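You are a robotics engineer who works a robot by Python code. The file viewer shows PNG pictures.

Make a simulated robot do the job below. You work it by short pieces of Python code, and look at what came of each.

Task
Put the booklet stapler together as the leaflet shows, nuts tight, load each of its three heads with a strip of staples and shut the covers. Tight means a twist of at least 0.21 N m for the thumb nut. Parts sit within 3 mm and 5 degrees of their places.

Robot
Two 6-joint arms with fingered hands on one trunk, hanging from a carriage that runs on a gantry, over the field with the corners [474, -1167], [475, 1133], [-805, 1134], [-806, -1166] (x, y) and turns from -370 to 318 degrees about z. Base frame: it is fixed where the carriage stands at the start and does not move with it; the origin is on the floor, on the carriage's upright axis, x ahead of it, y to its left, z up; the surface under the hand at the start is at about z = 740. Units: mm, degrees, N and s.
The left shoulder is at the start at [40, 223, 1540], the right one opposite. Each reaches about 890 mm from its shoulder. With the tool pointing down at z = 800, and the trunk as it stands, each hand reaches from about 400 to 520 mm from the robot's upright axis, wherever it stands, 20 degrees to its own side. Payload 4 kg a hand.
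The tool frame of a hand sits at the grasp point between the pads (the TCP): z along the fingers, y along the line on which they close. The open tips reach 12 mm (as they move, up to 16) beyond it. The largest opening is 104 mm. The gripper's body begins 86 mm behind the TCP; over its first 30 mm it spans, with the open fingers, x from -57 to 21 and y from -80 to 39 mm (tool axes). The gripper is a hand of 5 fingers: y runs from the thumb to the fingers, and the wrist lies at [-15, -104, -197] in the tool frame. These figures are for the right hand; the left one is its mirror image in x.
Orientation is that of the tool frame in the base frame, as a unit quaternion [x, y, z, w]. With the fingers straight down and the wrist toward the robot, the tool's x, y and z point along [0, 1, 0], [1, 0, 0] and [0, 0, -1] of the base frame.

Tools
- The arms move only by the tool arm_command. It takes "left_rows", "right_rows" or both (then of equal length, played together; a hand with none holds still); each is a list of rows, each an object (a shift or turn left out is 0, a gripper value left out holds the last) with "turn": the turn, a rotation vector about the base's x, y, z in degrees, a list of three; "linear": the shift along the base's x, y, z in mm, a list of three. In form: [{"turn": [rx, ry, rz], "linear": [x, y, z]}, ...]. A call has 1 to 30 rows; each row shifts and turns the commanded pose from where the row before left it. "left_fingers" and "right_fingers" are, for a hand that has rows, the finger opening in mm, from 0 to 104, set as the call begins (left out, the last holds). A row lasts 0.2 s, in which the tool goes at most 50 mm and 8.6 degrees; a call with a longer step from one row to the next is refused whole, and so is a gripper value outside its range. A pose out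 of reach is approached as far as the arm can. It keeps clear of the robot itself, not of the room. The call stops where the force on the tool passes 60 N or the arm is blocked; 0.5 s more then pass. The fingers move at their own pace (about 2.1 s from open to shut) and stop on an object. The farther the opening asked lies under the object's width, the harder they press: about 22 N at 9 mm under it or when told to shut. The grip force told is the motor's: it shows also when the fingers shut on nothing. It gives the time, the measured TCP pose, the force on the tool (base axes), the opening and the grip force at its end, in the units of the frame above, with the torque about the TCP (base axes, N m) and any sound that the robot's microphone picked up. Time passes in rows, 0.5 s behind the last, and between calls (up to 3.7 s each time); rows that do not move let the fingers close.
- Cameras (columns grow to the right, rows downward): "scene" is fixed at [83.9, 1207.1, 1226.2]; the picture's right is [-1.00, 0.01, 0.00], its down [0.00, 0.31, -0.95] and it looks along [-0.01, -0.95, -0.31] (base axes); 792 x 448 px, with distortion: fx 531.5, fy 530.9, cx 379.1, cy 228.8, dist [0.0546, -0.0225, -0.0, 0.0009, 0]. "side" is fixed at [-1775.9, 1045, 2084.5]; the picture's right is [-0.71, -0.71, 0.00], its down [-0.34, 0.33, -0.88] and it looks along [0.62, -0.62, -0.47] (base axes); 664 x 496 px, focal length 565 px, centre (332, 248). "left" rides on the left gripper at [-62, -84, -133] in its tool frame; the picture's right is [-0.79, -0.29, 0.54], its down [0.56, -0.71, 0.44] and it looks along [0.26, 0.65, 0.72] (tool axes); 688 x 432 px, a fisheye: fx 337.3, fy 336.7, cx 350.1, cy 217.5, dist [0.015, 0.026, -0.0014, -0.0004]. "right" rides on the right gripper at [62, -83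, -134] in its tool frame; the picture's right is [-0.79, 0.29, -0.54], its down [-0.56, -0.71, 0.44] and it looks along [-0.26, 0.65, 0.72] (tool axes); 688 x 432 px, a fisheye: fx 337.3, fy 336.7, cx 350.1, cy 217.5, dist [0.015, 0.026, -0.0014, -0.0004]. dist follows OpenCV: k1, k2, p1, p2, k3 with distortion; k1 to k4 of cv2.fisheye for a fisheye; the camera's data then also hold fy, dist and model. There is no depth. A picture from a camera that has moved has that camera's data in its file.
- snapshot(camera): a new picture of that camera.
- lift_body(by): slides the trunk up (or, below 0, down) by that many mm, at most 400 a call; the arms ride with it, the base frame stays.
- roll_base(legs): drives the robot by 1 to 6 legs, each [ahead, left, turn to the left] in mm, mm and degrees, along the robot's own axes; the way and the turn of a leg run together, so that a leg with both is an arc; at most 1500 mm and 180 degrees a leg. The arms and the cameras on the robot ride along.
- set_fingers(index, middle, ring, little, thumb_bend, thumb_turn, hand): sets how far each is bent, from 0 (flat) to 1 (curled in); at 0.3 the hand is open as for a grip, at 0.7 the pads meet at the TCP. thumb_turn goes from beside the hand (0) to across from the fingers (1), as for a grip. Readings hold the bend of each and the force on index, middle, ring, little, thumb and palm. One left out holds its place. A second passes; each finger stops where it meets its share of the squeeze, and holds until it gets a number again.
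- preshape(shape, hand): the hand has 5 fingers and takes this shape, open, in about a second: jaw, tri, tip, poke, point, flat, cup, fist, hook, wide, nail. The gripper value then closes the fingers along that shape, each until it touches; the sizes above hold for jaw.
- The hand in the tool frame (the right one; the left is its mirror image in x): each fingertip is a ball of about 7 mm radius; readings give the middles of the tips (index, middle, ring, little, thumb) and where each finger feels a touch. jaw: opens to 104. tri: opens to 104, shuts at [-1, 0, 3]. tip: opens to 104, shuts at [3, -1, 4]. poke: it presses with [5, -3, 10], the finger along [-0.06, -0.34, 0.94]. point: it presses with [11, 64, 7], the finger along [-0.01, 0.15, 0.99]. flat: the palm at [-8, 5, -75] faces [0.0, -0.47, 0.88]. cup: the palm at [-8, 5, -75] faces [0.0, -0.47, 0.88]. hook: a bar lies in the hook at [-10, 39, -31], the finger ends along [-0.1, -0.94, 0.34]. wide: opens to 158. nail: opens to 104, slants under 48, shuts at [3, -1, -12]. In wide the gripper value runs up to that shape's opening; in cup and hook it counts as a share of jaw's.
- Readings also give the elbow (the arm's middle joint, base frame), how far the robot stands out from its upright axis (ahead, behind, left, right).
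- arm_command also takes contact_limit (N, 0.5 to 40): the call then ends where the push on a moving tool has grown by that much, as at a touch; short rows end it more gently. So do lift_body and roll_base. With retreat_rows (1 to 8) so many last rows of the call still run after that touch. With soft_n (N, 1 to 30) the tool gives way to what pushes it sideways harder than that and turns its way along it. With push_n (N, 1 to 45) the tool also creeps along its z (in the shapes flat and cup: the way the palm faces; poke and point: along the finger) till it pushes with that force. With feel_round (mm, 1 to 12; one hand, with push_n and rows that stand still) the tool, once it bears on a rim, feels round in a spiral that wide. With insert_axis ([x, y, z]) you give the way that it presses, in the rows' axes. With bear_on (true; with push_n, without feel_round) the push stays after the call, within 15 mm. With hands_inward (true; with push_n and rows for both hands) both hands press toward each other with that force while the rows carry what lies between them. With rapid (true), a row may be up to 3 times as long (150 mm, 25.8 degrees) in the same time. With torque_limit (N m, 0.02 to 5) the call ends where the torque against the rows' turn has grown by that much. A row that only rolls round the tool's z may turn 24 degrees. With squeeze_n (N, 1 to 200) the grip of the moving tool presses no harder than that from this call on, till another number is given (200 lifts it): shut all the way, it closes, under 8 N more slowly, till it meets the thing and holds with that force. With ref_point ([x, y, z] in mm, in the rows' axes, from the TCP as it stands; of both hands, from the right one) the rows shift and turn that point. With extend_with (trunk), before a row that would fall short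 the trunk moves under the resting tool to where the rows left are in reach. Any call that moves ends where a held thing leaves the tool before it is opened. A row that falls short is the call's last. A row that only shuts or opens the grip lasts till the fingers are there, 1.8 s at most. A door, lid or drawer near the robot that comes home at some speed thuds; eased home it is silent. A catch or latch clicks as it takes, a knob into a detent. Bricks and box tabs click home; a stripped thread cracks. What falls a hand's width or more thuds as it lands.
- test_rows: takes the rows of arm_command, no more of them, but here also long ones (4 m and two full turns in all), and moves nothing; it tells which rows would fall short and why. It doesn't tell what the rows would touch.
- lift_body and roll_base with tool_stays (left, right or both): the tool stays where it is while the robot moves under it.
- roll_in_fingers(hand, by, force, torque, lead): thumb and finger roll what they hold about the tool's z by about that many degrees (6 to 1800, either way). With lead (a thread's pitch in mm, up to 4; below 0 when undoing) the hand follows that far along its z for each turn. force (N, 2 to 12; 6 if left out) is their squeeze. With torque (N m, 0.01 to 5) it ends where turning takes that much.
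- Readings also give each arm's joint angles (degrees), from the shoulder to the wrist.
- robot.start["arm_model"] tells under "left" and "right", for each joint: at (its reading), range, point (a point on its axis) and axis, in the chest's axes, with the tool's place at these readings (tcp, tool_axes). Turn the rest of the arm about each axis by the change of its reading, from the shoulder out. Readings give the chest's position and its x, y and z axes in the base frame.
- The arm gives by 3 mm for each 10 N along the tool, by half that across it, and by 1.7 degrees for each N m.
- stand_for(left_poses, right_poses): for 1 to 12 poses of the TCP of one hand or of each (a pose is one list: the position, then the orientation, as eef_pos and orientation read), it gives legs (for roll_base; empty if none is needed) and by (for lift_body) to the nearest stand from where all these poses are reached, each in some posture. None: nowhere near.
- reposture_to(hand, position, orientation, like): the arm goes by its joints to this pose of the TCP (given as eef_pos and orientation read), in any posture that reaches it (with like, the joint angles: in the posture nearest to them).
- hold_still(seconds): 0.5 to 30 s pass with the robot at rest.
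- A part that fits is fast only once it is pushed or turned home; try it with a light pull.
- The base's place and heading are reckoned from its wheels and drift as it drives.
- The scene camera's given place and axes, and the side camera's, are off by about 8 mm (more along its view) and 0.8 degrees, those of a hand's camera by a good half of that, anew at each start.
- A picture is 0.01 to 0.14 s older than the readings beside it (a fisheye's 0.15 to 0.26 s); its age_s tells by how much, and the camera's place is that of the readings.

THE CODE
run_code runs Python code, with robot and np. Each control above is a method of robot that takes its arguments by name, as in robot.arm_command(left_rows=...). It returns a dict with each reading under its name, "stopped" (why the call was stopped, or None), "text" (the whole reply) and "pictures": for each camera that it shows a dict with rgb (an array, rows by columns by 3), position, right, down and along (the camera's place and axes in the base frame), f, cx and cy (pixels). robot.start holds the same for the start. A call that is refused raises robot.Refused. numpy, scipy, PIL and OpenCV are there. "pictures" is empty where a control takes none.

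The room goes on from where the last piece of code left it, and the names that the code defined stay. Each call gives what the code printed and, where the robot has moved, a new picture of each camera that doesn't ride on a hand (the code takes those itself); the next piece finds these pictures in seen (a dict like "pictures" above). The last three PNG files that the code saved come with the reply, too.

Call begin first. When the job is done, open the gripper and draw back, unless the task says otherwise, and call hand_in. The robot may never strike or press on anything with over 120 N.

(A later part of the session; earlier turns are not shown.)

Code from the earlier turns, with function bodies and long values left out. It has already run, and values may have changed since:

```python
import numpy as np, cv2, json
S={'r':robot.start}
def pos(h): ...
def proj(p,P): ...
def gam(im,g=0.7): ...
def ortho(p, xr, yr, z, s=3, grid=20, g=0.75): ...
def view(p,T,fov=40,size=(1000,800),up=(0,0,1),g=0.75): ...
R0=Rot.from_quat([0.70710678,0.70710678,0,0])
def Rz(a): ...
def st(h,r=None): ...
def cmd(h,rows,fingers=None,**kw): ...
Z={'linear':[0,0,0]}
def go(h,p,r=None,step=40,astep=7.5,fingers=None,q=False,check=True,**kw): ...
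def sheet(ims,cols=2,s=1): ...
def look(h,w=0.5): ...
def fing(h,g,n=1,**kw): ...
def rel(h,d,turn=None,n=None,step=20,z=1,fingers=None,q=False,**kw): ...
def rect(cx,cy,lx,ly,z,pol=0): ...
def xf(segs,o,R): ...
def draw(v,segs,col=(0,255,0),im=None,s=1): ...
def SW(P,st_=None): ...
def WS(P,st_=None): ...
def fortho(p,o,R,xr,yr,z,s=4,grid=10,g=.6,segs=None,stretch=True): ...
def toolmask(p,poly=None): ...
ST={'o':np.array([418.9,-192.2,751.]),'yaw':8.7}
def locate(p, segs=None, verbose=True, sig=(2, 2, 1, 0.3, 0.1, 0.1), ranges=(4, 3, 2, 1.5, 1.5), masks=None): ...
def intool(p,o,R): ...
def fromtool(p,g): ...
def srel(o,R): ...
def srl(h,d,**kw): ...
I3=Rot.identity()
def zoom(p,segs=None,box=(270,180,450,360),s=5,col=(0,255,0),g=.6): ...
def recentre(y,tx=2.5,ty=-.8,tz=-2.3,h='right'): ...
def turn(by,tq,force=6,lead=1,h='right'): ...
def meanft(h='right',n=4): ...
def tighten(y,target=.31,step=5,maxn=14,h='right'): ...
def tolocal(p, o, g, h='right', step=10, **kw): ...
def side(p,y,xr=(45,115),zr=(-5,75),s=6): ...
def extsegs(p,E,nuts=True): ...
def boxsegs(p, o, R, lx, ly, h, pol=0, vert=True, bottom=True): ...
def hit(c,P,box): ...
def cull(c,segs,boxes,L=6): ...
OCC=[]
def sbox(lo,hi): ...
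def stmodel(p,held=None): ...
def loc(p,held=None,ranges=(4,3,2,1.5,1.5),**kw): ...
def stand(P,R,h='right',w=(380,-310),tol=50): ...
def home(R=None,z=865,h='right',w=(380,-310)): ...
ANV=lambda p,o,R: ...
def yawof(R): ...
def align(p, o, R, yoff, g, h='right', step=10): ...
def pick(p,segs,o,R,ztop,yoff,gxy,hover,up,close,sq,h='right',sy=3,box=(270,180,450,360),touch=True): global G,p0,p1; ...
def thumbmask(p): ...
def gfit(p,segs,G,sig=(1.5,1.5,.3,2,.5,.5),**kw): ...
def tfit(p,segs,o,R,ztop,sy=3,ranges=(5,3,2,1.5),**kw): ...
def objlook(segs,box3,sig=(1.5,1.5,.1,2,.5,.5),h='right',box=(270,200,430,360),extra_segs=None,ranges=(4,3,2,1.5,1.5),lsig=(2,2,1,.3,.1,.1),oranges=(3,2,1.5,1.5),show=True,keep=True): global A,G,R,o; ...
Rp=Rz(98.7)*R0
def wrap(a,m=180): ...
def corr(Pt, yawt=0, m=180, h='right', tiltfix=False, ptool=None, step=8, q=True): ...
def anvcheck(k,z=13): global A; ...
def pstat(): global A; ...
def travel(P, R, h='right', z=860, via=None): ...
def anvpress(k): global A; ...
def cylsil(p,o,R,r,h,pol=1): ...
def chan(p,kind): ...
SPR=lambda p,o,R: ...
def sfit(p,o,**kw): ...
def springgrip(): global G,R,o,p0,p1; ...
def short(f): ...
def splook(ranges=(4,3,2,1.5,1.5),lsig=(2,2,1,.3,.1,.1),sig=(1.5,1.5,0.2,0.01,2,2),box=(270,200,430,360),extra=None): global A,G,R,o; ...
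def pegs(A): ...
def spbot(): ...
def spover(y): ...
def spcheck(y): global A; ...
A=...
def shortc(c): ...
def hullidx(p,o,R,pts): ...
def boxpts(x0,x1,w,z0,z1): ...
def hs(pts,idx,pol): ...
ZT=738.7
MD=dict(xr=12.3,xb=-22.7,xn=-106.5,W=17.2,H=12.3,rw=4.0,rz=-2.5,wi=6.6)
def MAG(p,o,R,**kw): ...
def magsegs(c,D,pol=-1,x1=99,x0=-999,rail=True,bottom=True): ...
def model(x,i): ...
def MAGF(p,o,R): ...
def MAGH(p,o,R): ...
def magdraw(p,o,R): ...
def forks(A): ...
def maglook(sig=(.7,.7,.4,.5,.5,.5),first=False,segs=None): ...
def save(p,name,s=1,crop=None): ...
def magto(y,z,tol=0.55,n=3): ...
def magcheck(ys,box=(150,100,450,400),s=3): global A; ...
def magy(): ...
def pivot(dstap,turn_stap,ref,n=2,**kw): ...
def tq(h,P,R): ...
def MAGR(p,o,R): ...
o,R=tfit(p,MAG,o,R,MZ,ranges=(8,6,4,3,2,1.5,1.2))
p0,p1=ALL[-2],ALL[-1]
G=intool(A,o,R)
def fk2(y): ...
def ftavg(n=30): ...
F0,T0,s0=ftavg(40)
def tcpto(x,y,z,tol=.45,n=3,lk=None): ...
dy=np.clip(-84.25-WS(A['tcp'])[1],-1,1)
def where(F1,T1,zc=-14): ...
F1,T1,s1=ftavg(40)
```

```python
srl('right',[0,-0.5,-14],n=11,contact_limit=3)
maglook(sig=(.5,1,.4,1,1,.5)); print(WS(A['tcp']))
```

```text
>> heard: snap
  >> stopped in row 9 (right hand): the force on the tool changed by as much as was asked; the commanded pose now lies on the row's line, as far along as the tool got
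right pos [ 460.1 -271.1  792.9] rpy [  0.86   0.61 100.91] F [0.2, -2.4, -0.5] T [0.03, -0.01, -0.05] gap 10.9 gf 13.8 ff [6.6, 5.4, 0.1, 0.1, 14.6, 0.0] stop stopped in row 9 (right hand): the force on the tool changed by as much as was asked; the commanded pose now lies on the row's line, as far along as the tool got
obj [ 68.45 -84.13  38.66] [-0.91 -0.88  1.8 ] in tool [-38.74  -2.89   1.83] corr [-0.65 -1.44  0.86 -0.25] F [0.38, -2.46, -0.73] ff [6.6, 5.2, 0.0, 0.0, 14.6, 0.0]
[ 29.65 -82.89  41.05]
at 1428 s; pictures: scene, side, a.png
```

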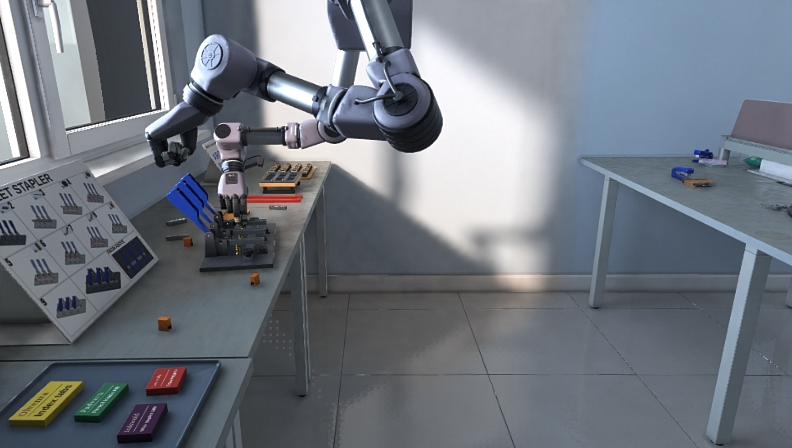

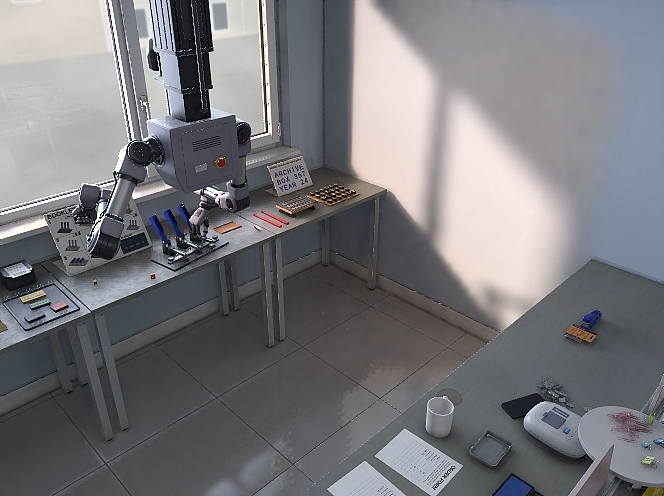

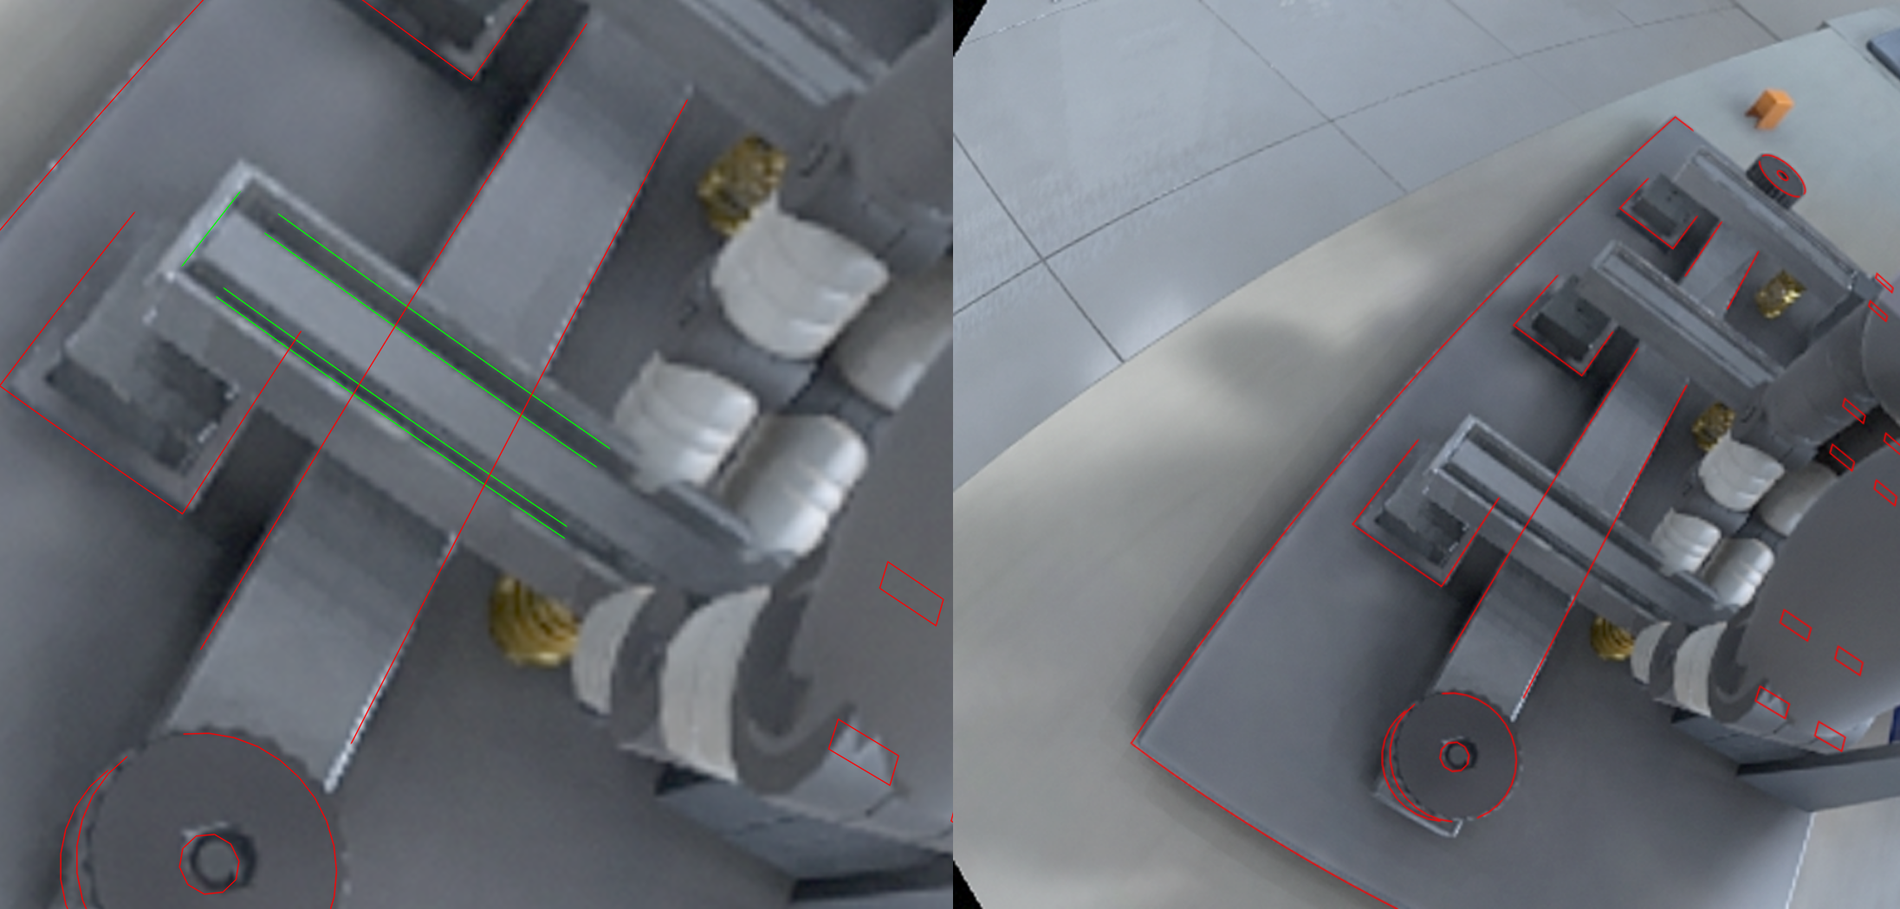

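```python
fing('right',32,n=4)
rel('right',[0,0,60],n=6,q=True)
go('right',pos('right'),Rp,q=True)
OCC.append(sbox((-39,-85-9,26),(81,-85+9,41)))
magcheck([-85,0,85],box=(150,60,450,400),s=3)
fing('right',60)
travel([440,-500,800],Rp)
SV=[look('right')]
go('right',[440,-560,790],Rz(115)*R0,q=True); SV.append(look('right'))
go('right',[450,-610,790],Rp,q=True); SV.append(look('right'))
go('right',[420,-590,795],Rz(30)*R0,q=True); SV.append(look('right'))
save(sheet([view(v,[400,-575,744],fov=30,size=(800,500)) for v in SV],2),'b.png')
save(sheet([ortho(v,(350,450),(-620,-530),748,s=5,grid=10) for v in SV],4),'c.png')
```

```text
mag -85 [ 68.67 -85.59  40.57] [-0.51  0.12  0.03]
mag 0 [68.01 -0.53 40.4 ] [-0.09 -0.06 -0.03]
mag 85 [67.73 84.51 40.43] [ 0.47 -0.08 -0.01]
base [85.2, -286.1, 0.3] None
right pos [ 439.8 -500.3  799.8] rpy [-0.1   0.24 98.83] F [-0.1, 0.2, 0.7] T [0.0, 0.02, 0.0] gap 58.5 gf 0.2 ff [0.0, 0.0, 0.0, 0.1, 0.0, 0.1] stop None
at 1447 s; pictures: scene, side, a.png, b.png, c.png
```

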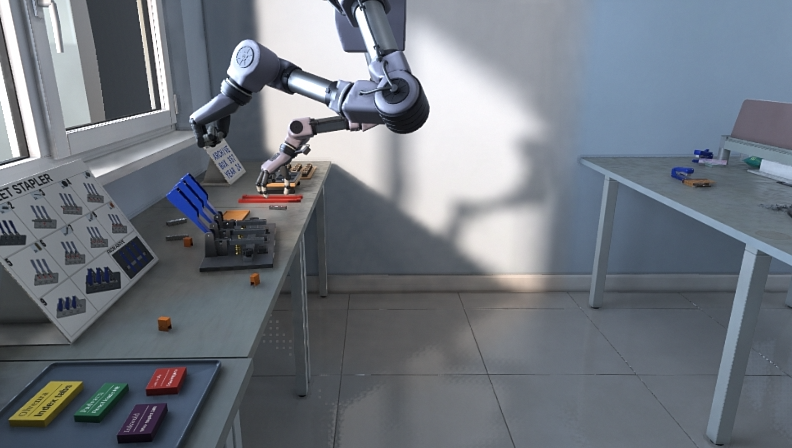

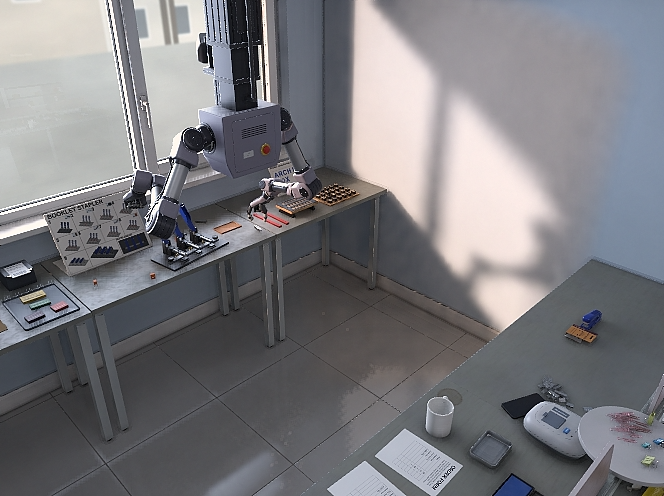

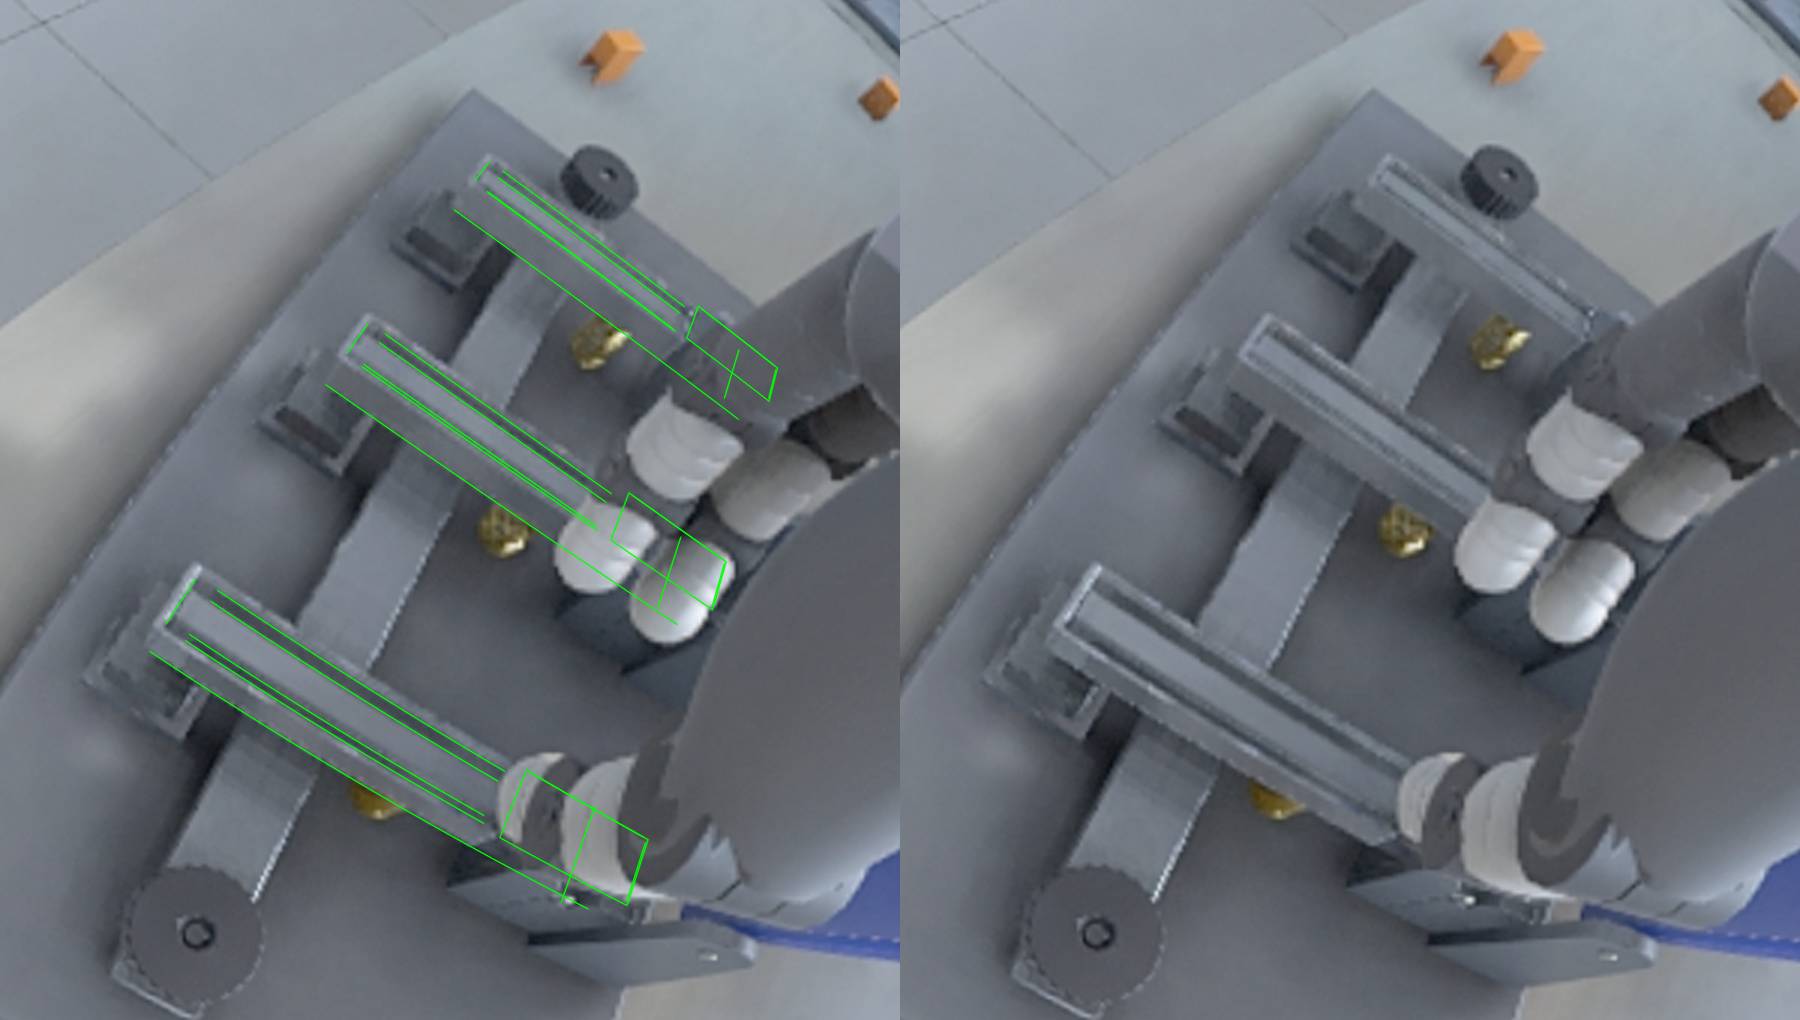

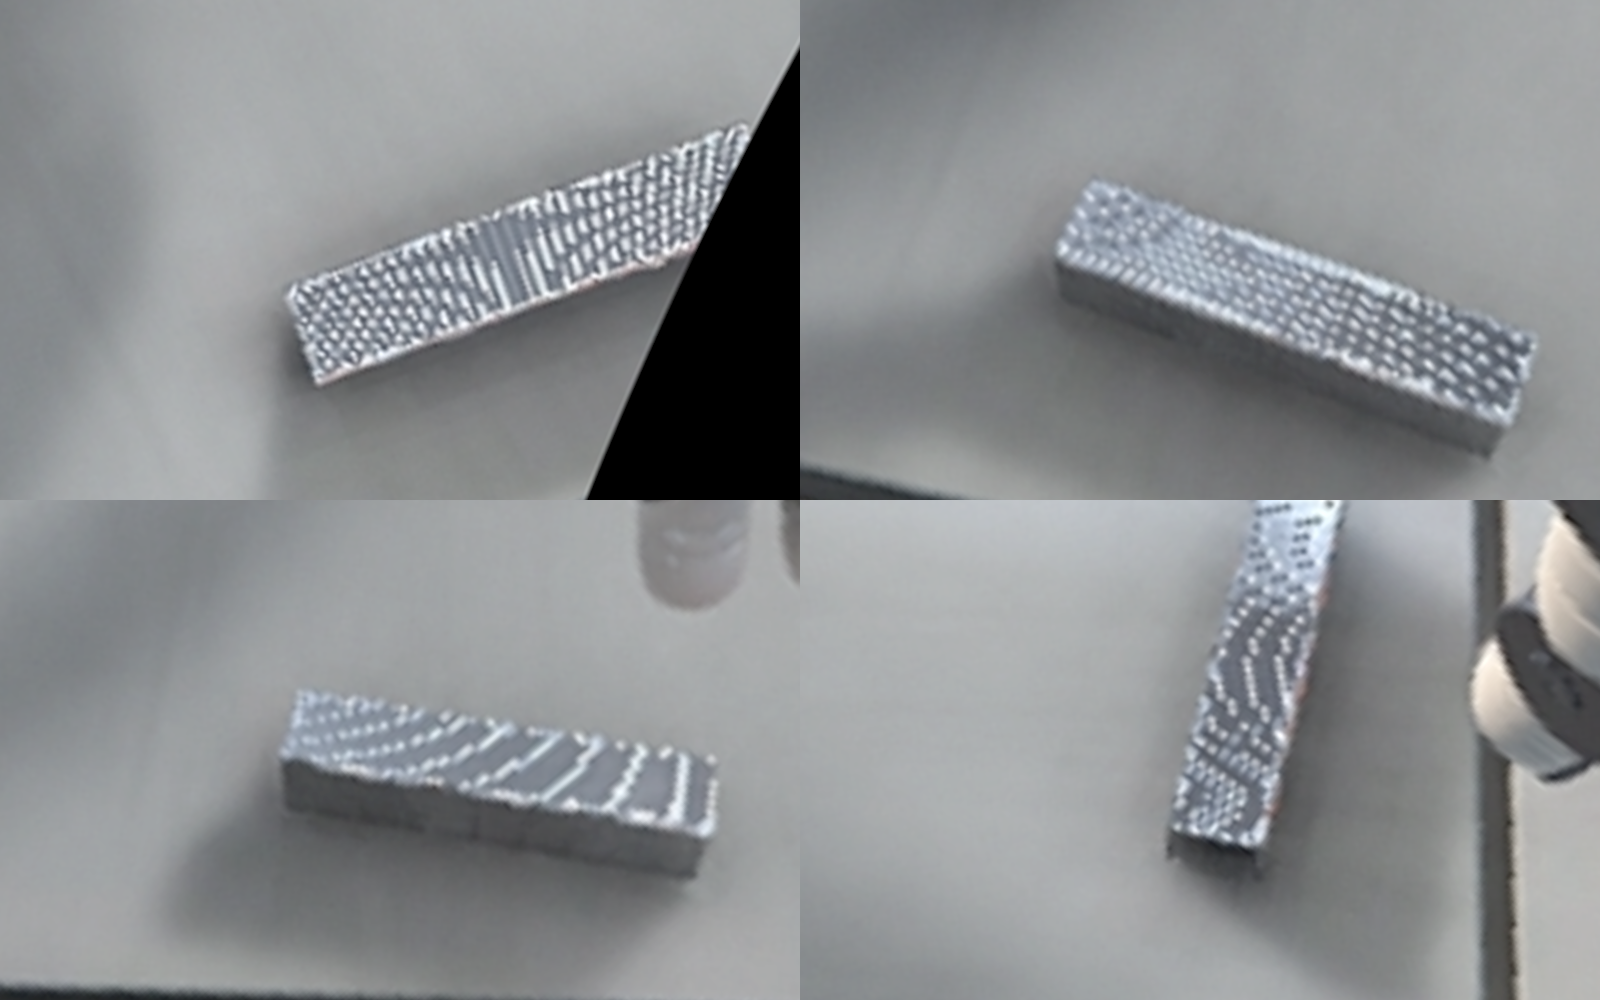

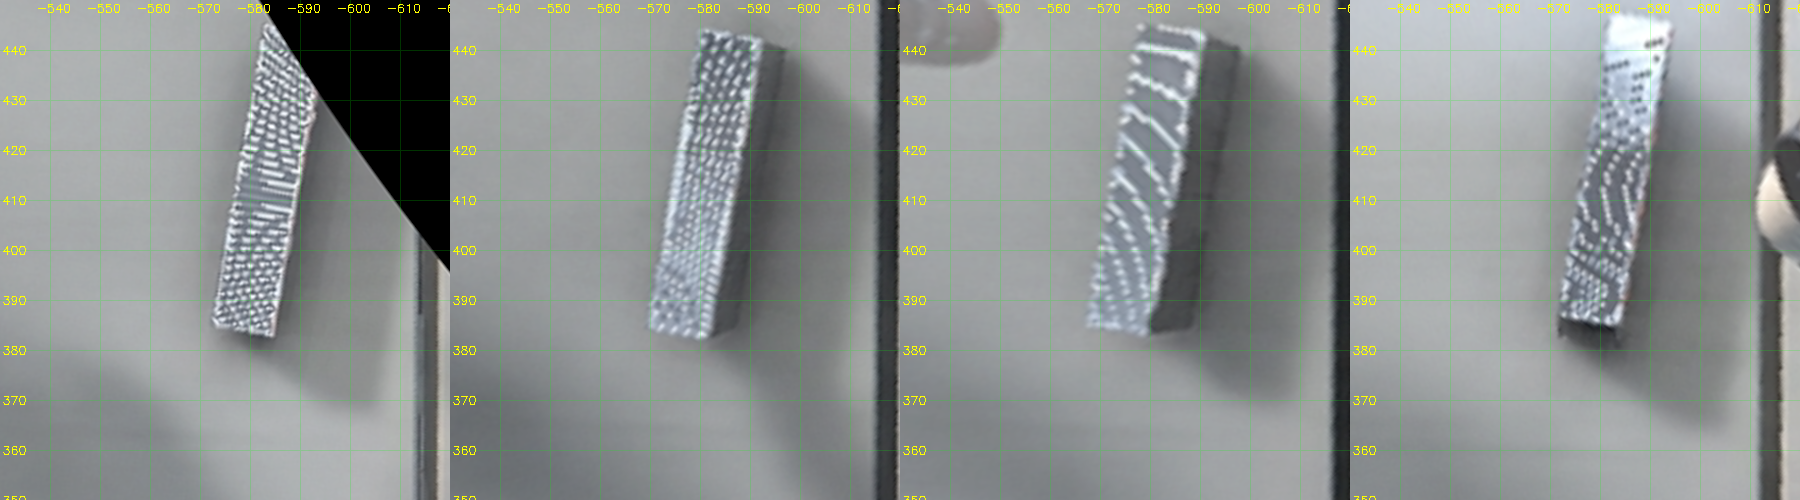

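```python
os_=np.array([414,-583,752.5]); Rs_=Rz(-9.5)
ims=[]
for v in SV:
    print(Rs_.inv().apply(v['position']-os_))
    ims.append(fortho(v,os_,Rs_,(-40,40),(-20,15),0,s=12,grid=5))
save(np.hstack(ims),'a.png')
```

```text
[-21.8  -12.4  180.06]
[ 16.59 -75.33 167.78]
[   8.96 -117.65  171.28]
[-97.12 -13.25 176.68]
at 1447 s; pictures: a.png
```

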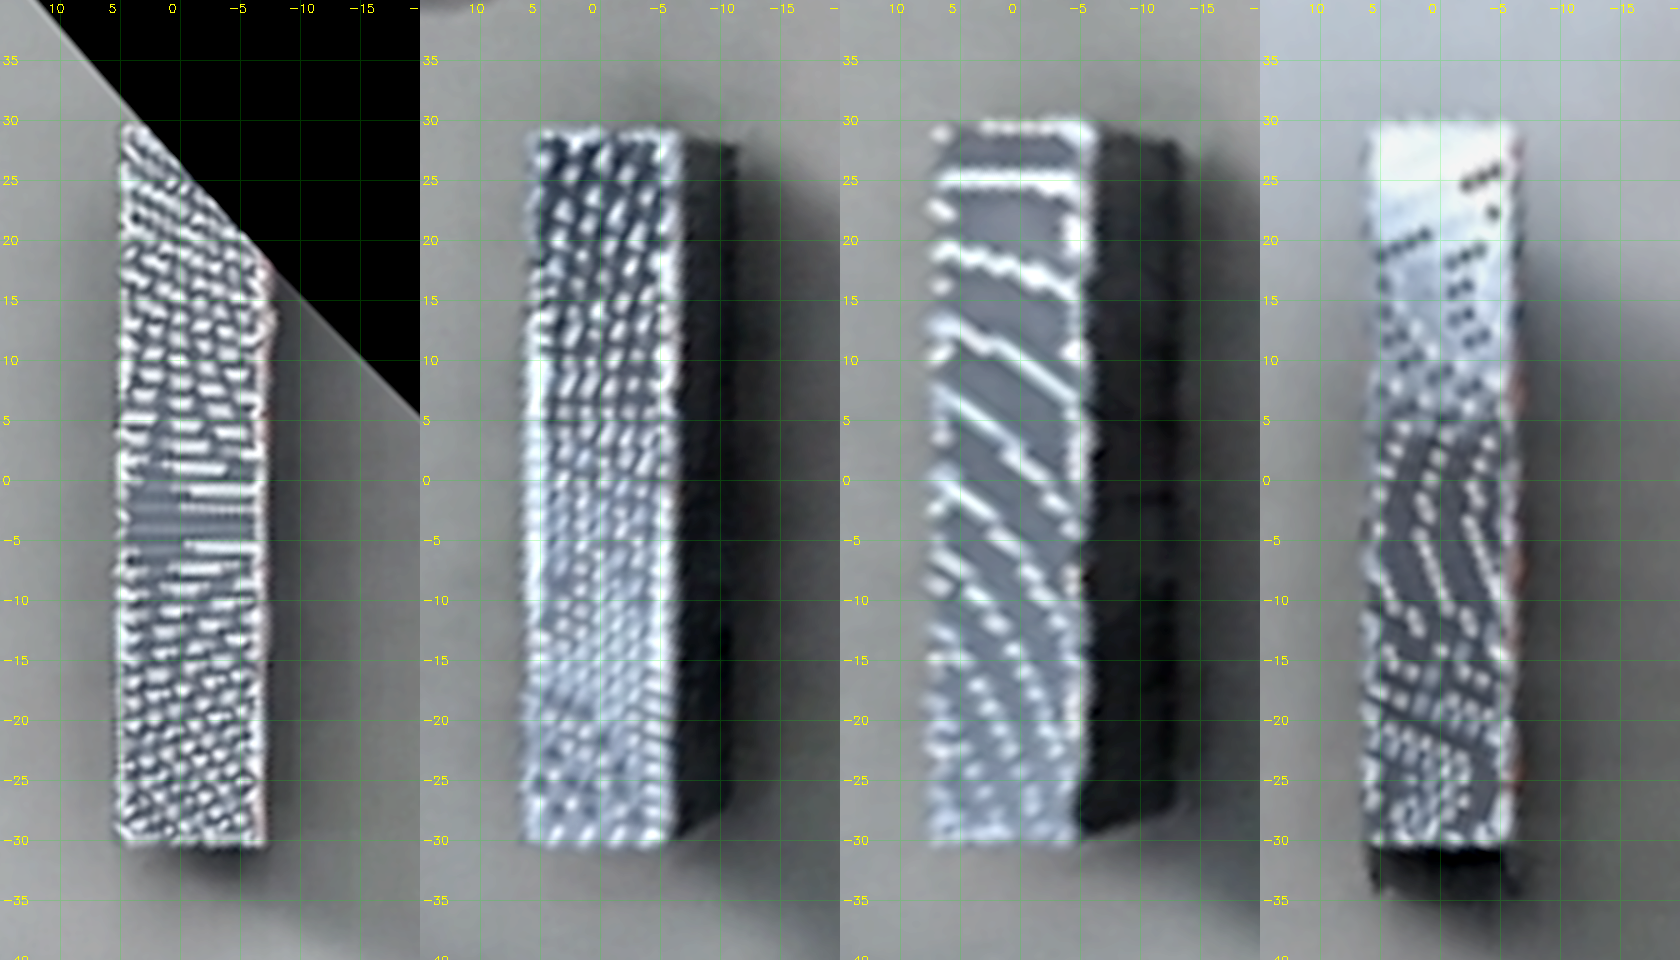

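```python
from scipy.ndimage import map_coordinates, gaussian_filter1d
def samp(p,o,R,P):
    P=np.asarray(P,float); sh=P.shape[:-1]
    uv=proj(p,o+R.apply(P.reshape(-1,3)))
    if 'lum' not in p: p['lum']=p['rgb'].astype(float).mean(2)
    return map_coordinates(p['lum'],[uv[:,1],uv[:,0]],order=3,mode='nearest').reshape(sh)
def edge(p,o,R,axis,c,sgn,span,z=0,rng=2.0,pol=1):
    "edge across `axis` near c; sgn = outward direction; span = extent along the other axis; pol=1: brighter inside"
    t=np.arange(c-rng-1,c+rng+1.01,.1); u=np.arange(span[0],span[1],.3)
    T,U=np.meshgrid(t,u); P=np.stack([T,U,T*0+z] if axis==0 else [U,T,T*0+z],-1)
    I=samp(p,o,R,P).mean(0); g=-sgn*pol*gaussian_filter1d(I,2.5,order=1)*10
    m=np.abs(t-c)<=rng; j=np.argmax(np.where(m,g,-1e9))
    return t[j],g[j]
STH=12.5; STZ=ZT+STH
def stripfit(p,o,R,xs=(-28,28),end=-1,rng=2.0,it=3,v=True,wyaw=1):
    for k in range(it):
        x=np.linspace(xs[0],xs[1],5); rows=[]
        for a,b in zip(x[:-1],x[1:]):
            e1,g1=edge(p,o,R,1,-6.1,-1,(a,b),rng=rng); e2,g2=edge(p,o,R,1,6.1,1,(a,b),rng=rng)
            rows.append(((a+b)/2,(e1+e2)/2,e2-e1,g1,g2))
        rows=np.array(rows); w=1/(0.15+np.abs(rows[:,2]-12.3))
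        k1,k0=np.polyfit(rows[:,0],rows[:,1],1,w=w)
        ex,gx=edge(p,o,R,0,30.2*end,end,(-4,4),rng=rng+.5)
        o=o+R.apply([ex-30.2*end,k0,0]); R=R*Rz(np.degrees(k1)); rng=max(1.2,rng*.7)
    if v: print('   widths',rows[:,2].round(1),'res',(rows[:,1]-k0-k1*rows[:,0]).round(2),'grad',rows[:,3].round(),rows[:,4].round(),round(gx))
    return o,R
def stripdraw(p,o,R): return xf(boxsegs(p,o,R,60,12,STH),o,R)
fing('right',30,squeeze_n=7)
o=np.array([414,-583.5,STZ]); R=Rz(-9.5)
P=o+R.apply([10,0,0])
go('right',[P[0],P[1],800],Rz(80.5)*R0,q=True)
p=look('right'); o,R=stripfit(p,o,R,xs=(-28,20),rng=3); print(o,yawof(R),intool(p,o,R)[0])
save(zoom(p,stripdraw(p,o,R),box=(210,200,410,350),s=5),'a.png')
```

```text
widths [12.6 12.7 12.2 12.4] res [ 0.03  0.08 -0.06  0.04] grad [107. 100. 108.  89.] [60. 65. 41. 38.] 90
[ 414.12 -582.35  751.2 ] -9.611788105476474 [10.38 -0.4  47.79]
at 1452 s; pictures: scene, side, a.png
```

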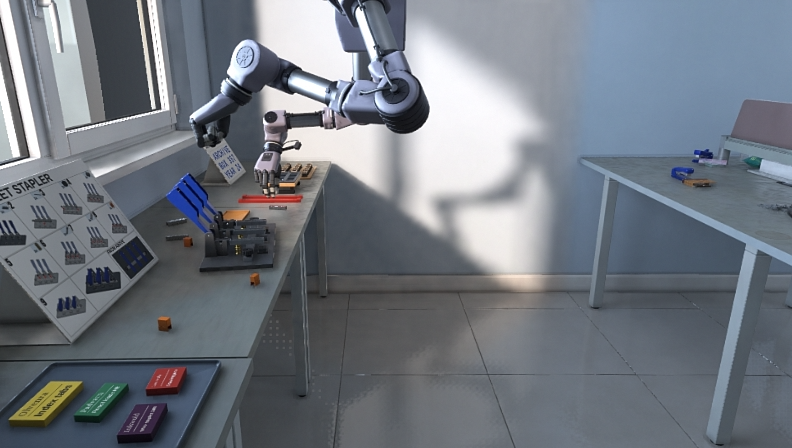

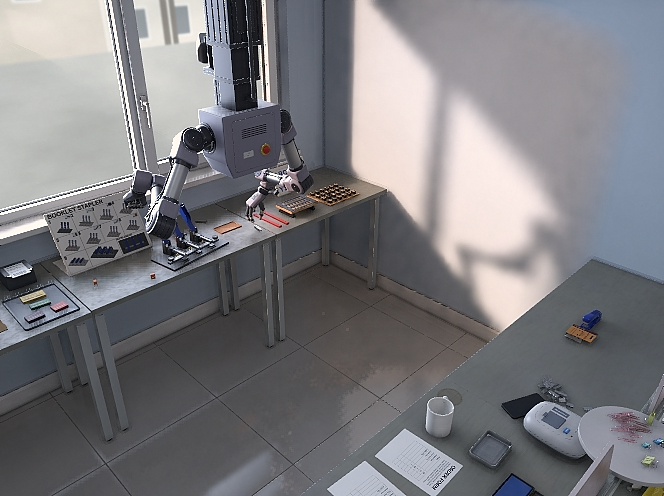

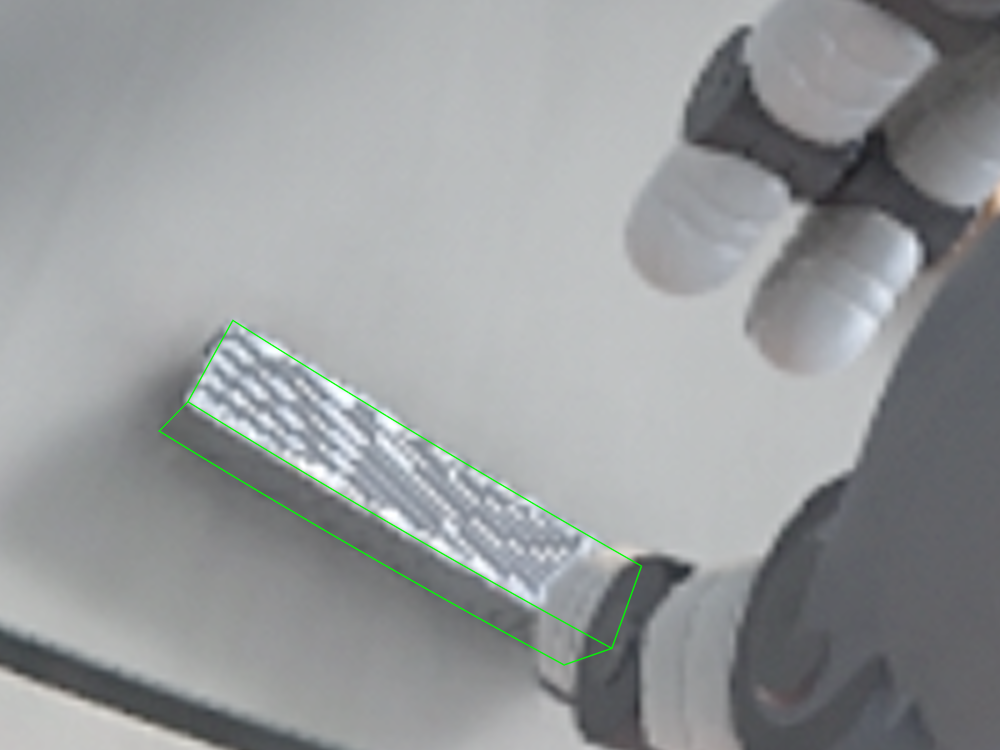

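```python
def strippick(sq=7,up=2.0,gx=9,yoff=90):
    global p,o,R,G,p0,p1
    align(p,o,R,yoff,[gx,-1.2,20])
    p=look('right'); o,R=stripfit(p,o,R,xs=(-28,5),rng=3); g=intool(p,o,R)[0]; print('hover',o,yawof(R),g)
    assert np.hypot(g[0]-gx,g[1]+1.2)<3.5
    align(p,o,R,yoff,[gx,-1.2,g[2]-2])
    dz=pos('right')[2]-748
    r=rel('right',[0,0,-dz],n=int(dz/2)+1,z=0,contact_limit=2.5)
    assert r['stopped'] and pos('right')[2]<755.5
    rel('right',[0,0,up],q=True)
    p=look('right'); o,R=stripfit(p,o,R,xs=(-28,3),rng=3); g=intool(p,o,R)[0]; print('open',g)
    a=zoom(p,stripdraw(p,o,R),box=(250,205,390,335),s=4)
    fing('right',0,n=5,squeeze_n=sq); st('right')
    p0=look('right'); o,R=stripfit(p0,o,R,xs=(-28,-5),rng=2.5); G=intool(p0,o,R); print('gripped',G[0],yawof(R),p0['tips'])
    b=zoom(p0,stripdraw(p0,o,R),box=(250,205,390,335),s=4)
    rel('right',[0,0,30],n=5)
    p1=look('right'); o,R=stripfit(p1,*fromtool(p1,G),xs=(-28,-5)); print('lifted',intool(p1,o,R)[0],yawof(R))
    save(np.hstack([a,b,zoom(p1,stripdraw(p1,o,R),box=(250,205,390,335),s=4)]),'a.png')
strippick()
```

```text
widths [12.6 12.7 12.6 12.5] res [-0.03  0.05  0.02 -0.01] grad [136. 119. 104.  88.] [60. 60. 63. 27.] 117
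hover [ 413.33 -583.03  751.2 ] -10.172211554578842 [ 8.08 -2.35 20.66]
  >> stopped in row 12 (right hand): the force on the tool changed by as much as was asked; the commanded pose now lies on the row's line, as far along as the tool got
right pos [ 423.7 -584.9  752.8] rpy [-0.15  0.45 79.9 ] F [-0.9, 0.7, 1.0] T [0.01, 0.0, 0.02] gap 29.7 gf 0.1 ff [0.5, 0.1, 0.0, 0.1, 0.1, 0.0] stop stopped in row 12 (right hand): the force on the tool changed by as much as was asked; the commanded pose now lies on the row's line, as far along as the tool got
   widths [12.7 12.5 12.5 12.5] res [0. 0. 0. 0.] grad [106. 140. 103.  75.] [51. 88. 73. 91.] 89
open [ 9.33 -1.57  2.49]
right pos [ 422.9 -584.2  753.9] rpy [-0.15  0.45 79.9 ] F [-1.0, 0.0, -0.9] T [-0.03, 0.02, 0.01] gap 8.7 gf 7.5 ff [3.2, 4.0, 0.0, 0.0, 7.0, 0.1] stop None
   widths [12.7 12.4 12.4 12.6] res [-0.    0.01 -0.02  0.04] grad [ 99.  90. 112.  91.] [53. 54. 38. 46.] 93
gripped [ 9.31 -1.05  2.68] -17.584677069216724 [[5.8, 10.1, 4.3], [-10.0, 8.5, 4.0], [-27.0, -4.8, -65.6], [-43.1, -7.3, -69.5], [0.0, -13.9, 3.9]]
right pos [ 423.5 -585.2  784.1] rpy [-0.03  0.34 79.79] F [0.3, 0.6, 0.0] T [0.0, 0.0, -0.01] gap 8.7 gf 7.0 ff [3.1, 3.8, 0.1, 0.0, 7.0, 0.0] stop None
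   widths [12.6 10.7 10.3 10.3] res [ 0.02 -0.41 -0.19  0.33] grad [57. 61. 58. 49.] [41.  1. 17.  7.] 56
lifted [ 9.74 -2.92  2.7 ] -23.58281124225705
at 1462 s; pictures: scene, side, a.png
```

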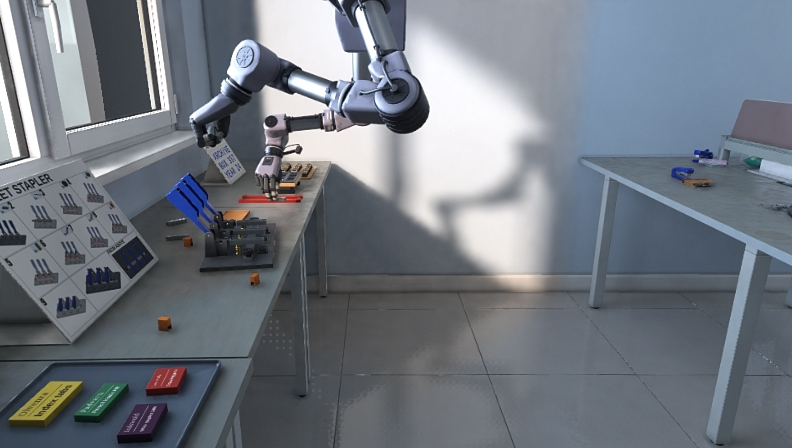

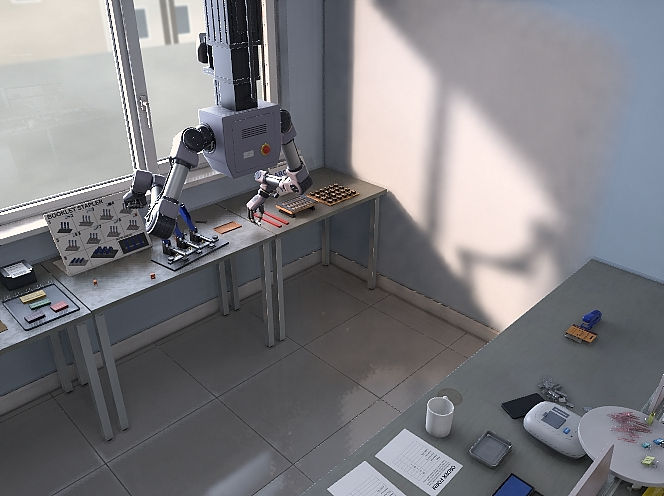

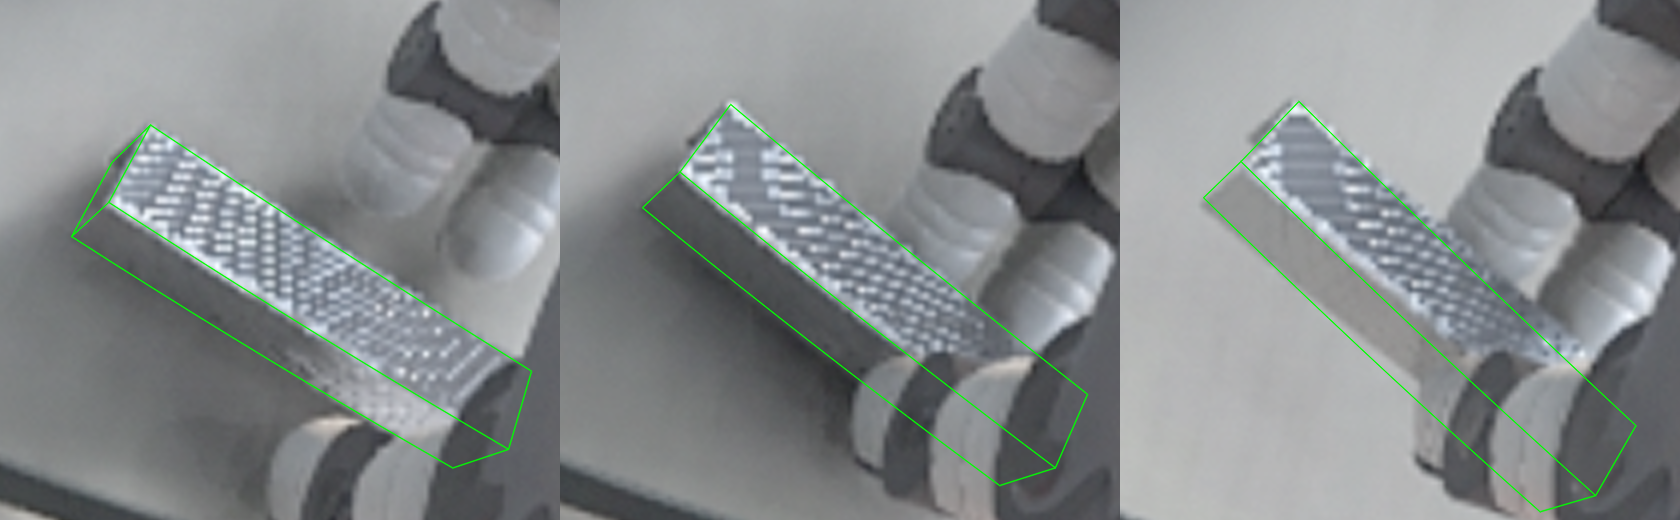

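```python
shortc(locate.__code__); shortc(toolmask.__code__)
def stripfit(p,o,R,xs=(-28,28),end=-1,rng=2.0,it=3,v=True,nw=4):
    for k in range(it):
        x=np.linspace(xs[0],xs[1],nw+1); rows=[]
        for a,b in zip(x[:-1],x[1:]):
            e1,g1=edge(p,o,R,1,-6.27,-1,(a,b),rng=rng); e2,g2=edge(p,o,R,1,e1+12.54,1,(a,b),rng=.7)
            good=abs(e2-e1-12.54)<.4 and g2>15
            rows.append(((a+b)/2,(e1+e2)/2 if good else e1+6.27,e2-e1,g1,g2,1 if good else .6))
        rows=np.array(rows)
        k1,k0=np.polyfit(rows[:,0],rows[:,1],1,w=rows[:,5])
        ex,gx=edge(p,o,R,0,30.2*end,end,(-4,4),rng=rng+.5)
        o=o+R.apply([ex-30.2*end,k0,0]); R=R*Rz(np.degrees(k1)); rng=max(1.2,rng*.7)
    if v: print('   widths',rows[:,2].round(1),'res',(rows[:,1]-k0-k1*rows[:,0]).round(2),'grad',rows[:,3].round(),rows[:,4].round(),round(gx))
    return o,R
o,R=stripfit(p1,*fromtool(p1,G),xs=(-28,-5)); G=intool(p1,o,R); print(G[0],yawof(R))
```

```text
locate ('p', 'segs', 'verbose', 'sig', 'ranges', 'masks')
segs copy to_bool pop_jump_if_trueto L1 stsegs ()0 =>segs; Rz ST 'yaw' subscr ()1 =>('Rs', 'p'); 'tcp' subscr =>piv; xf segs ST 'o' subscr Rs ()3 =>Wd; Wd piv tuple <code object model at 0x7f4f3896c570, file "code36", line 8> make_function set_function_attributeclosure =>model; efit p list model np .zeros 6 ()1 sig, ranges verbose, masks ('ranges', 'verbose', 'masks') ()7 =>x; Rot .from_euler 'zyx' x 3 6 slice True ('degrees',) ()3 .inv ()0 =>R; dict p ()1 =>q; piv R .apply p 'position' subscr piv <-> x None 3 slice <-> ()1 <+> q 'position' =>None; piv R .apply x None 3 slice unary_negative ()1 <+> q 'tcp' =>None; R Rot .from_quat p 'q' subscr ()1 <*> .as_quat ()0 q 'q' =>None; ('right', 'down', 'along') get_iter for_iterto L3 =>('k', 'R'); .apply p, k subscr ()1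 q, k =>None; jump_backwardto L2 end_for x, q 'corr' =>None; q return_value
toolmask ('p', 'poly')
np .full (432, 688) 255 np .uint8 ()3 =>m; p 'hand' subscr 'right' compare_opbool(==) pop_jump_if_falseto L1 688 185 list 560 148 list 470 117 list 430 125 list 365 180 list 345 215 list 330 245 list 345 275 list 372 280 list 345 292 list 318 292 list 312 345 list 420 380 list 450 345 list 520 335 list 600 415 list 600 432 list 688 432 list list =>P; jump_forwardto L2 0 160 list 130 122 list 240 97 list 280 108 list 345 160 list 375 215 list 380 255 list 355 275 list 345 285 list 405 290 list 412 350 list 300 385 list 270 340 list 205 325 list 90 432 list 0 432 list list =>P; cv2 .fillPoly m np .array P ()1 list 0 ()3 0 m, p 'rgb' subscr .sum 2 ()1 6 compare_op< =>None; cv2 .erode m np .ones (5, 5) np .uint8 ()2 0 cv2 .BORDER_CONSTANT ('borderValue', 'borderType') ()4 return_value
   widths [12.6 13.2 13.2 13.2] res [ 0.02 -0.02 -0.12  0.09] grad [66. 61. 61. 54.] [38. -0. -9. -3.] 70
[ 9.16 -0.73  2.68] -18.74199656493622
at 1462 s; pictures: none, as the robot has not moved
```

```python
MZS=40.3; LOADED={}
def hullmask(p,o,R,pts,m,dil=3):
    uv=proj(p,o+R.apply(np.array(pts,float))).astype(np.int32)
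    h=np.zeros_like(m); cv2.fillConvexPoly(h,cv2.convexHull(uv),255)
    m[cv2.dilate(h,np.ones((2*dil+1,2*dil+1),np.uint8))>0]=0; return m
def magmodel(p,ys=(85,0,-85)):
    out=[]
    for y in ys:
        oo=np.array([68,y,MZS]); c=WS(p['position'])-oo
        sg=magsegs(c,MD,pol=0,x1=-26,bottom=False,x0=LOADED.get(y,-999)) if LOADED.get(y,-999)<-30 else []
        if abs(c[1])>0.75*c[2]: sg=[s for s in sg if not (s[0][1]*np.sign(c[1])>0 and s[0][1]==s[1][1])]
        out+=xf(sg,oo,I3)
    return out
def loc2(p,held=None,first=False):
    m=toolmask(p)
    if held is not None: m=hullmask(p,*held,m)
    return locate(p,stmodel(p)+magmodel(p),verbose=False,sig=(3,3,.6,.5,.1,.1) if first else (2,2,.5,.25,.1,.1),ranges=(6,4,3,2,1.5,1.2) if first else (3,2,1.5,1.2),masks=[m])
STP=boxpts(-30,30,12,-STH,0)
def chandraw(y): return xf(xf(rect(-63,0,82,13.2,-2.2)+rect(-64,0,84,17,-2.2),np.array([68,y,MZS]),I3),ST['o'],Rz(8.7))
def striplook(y,first=False,fit=True,box=(225,195,385,345)):
    global A,o,R,G
    p=look('right'); o,R=fromtool(p,G)
    A=loc2(p,(o,R,STP),first)
    o,R=fromtool(A,G)
    if fit: o,R=stripfit(A,o,R,xs=(-28,-5),v=False)
    g=intool(A,o,R)
    print('strip',*srel(o,R),'in tool',g[0],'tcp',WS(A['tcp']),'corr',A['corr'][:4],'F',S['r']['right_mean force'],S['r']['right_finger forces'])
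    a=zoom(A,stripdraw(A,o,R),box=box,s=6); im=cv2.resize(gam(A['rgb'],.6),None,fx=6,fy=6,interpolation=cv2.INTER_CUBIC)
    b=im[box[1]*6:box[3]*6,box[0]*6:box[2]*6].copy()
    draw(A,stripdraw(A,o,R),(0,255,0),im,6); draw(A,chandraw(y),(255,0,0),im,6)
    save(np.hstack([im[box[1]*6:box[3]*6,box[0]*6:box[2]*6],b]),'a.png')
    return g
def yawin(): return wrap(yawof(G[1].inv()*I3) ,360)
Rt=Rz(8.7)*G[1].inv(); print(Rt.as_euler('ZYX',degrees=True), yawof(Rt*R0.inv()))
Rt=Rz(yawof(Rt*R0.inv()))*R0
travel(SW([-4,85,78])-Rt.apply(G[0]),Rt)
g=striplook(85,first=True)
```

```text
[-162.77    0.15 -179.55] 107.22905303294448
base [86.6, 106.0, 0.2] None
right pos [ 412.  -106.9  833.1] rpy [  0.02   0.11 107.25] F [0.0, -0.3, 0.3] T [0.0, 0.02, 0.03] gap 6.3 gf 7.3 ff [2.8, 4.3, 0.0, 0.0, 7.1, 0.0] stop None
Traceback (most recent call last):
  File "code166", line 23, in striplook
    A=loc2(p,(o,R,STP),first)
  File "code166", line 17, in loc2
    return locate(p,stmodel(p)+magmodel(p),verbose=False,sig=(3,3,.6,.5,.1,.1) if first else (2,2,.5,.25,.1,.1),ranges=(6,4,3,2,1.5,1.2) if first else (3,2,1.5,1.2),masks=[m])
  File "code36", line 10, in locate
    x=efit([p],model,np.zeros(6),sig,ranges=ranges,verbose=verbose,masks=masks)
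  File "code35", line 20, in efit
    P,T,PO=samp(model(x,i),NS[i]);uv=proj(p,P);tt=proj(p,P+.1*T)-uv;tt/=np.linalg.norm(tt,axis=1)[:,None]+1e-12
           ~~~~^^^^^^^^^^^^^^^^^^
TypeError: samp() missing 2 required positional arguments: 'R' and 'P'
at 1470 s; pictures: scene, side
```

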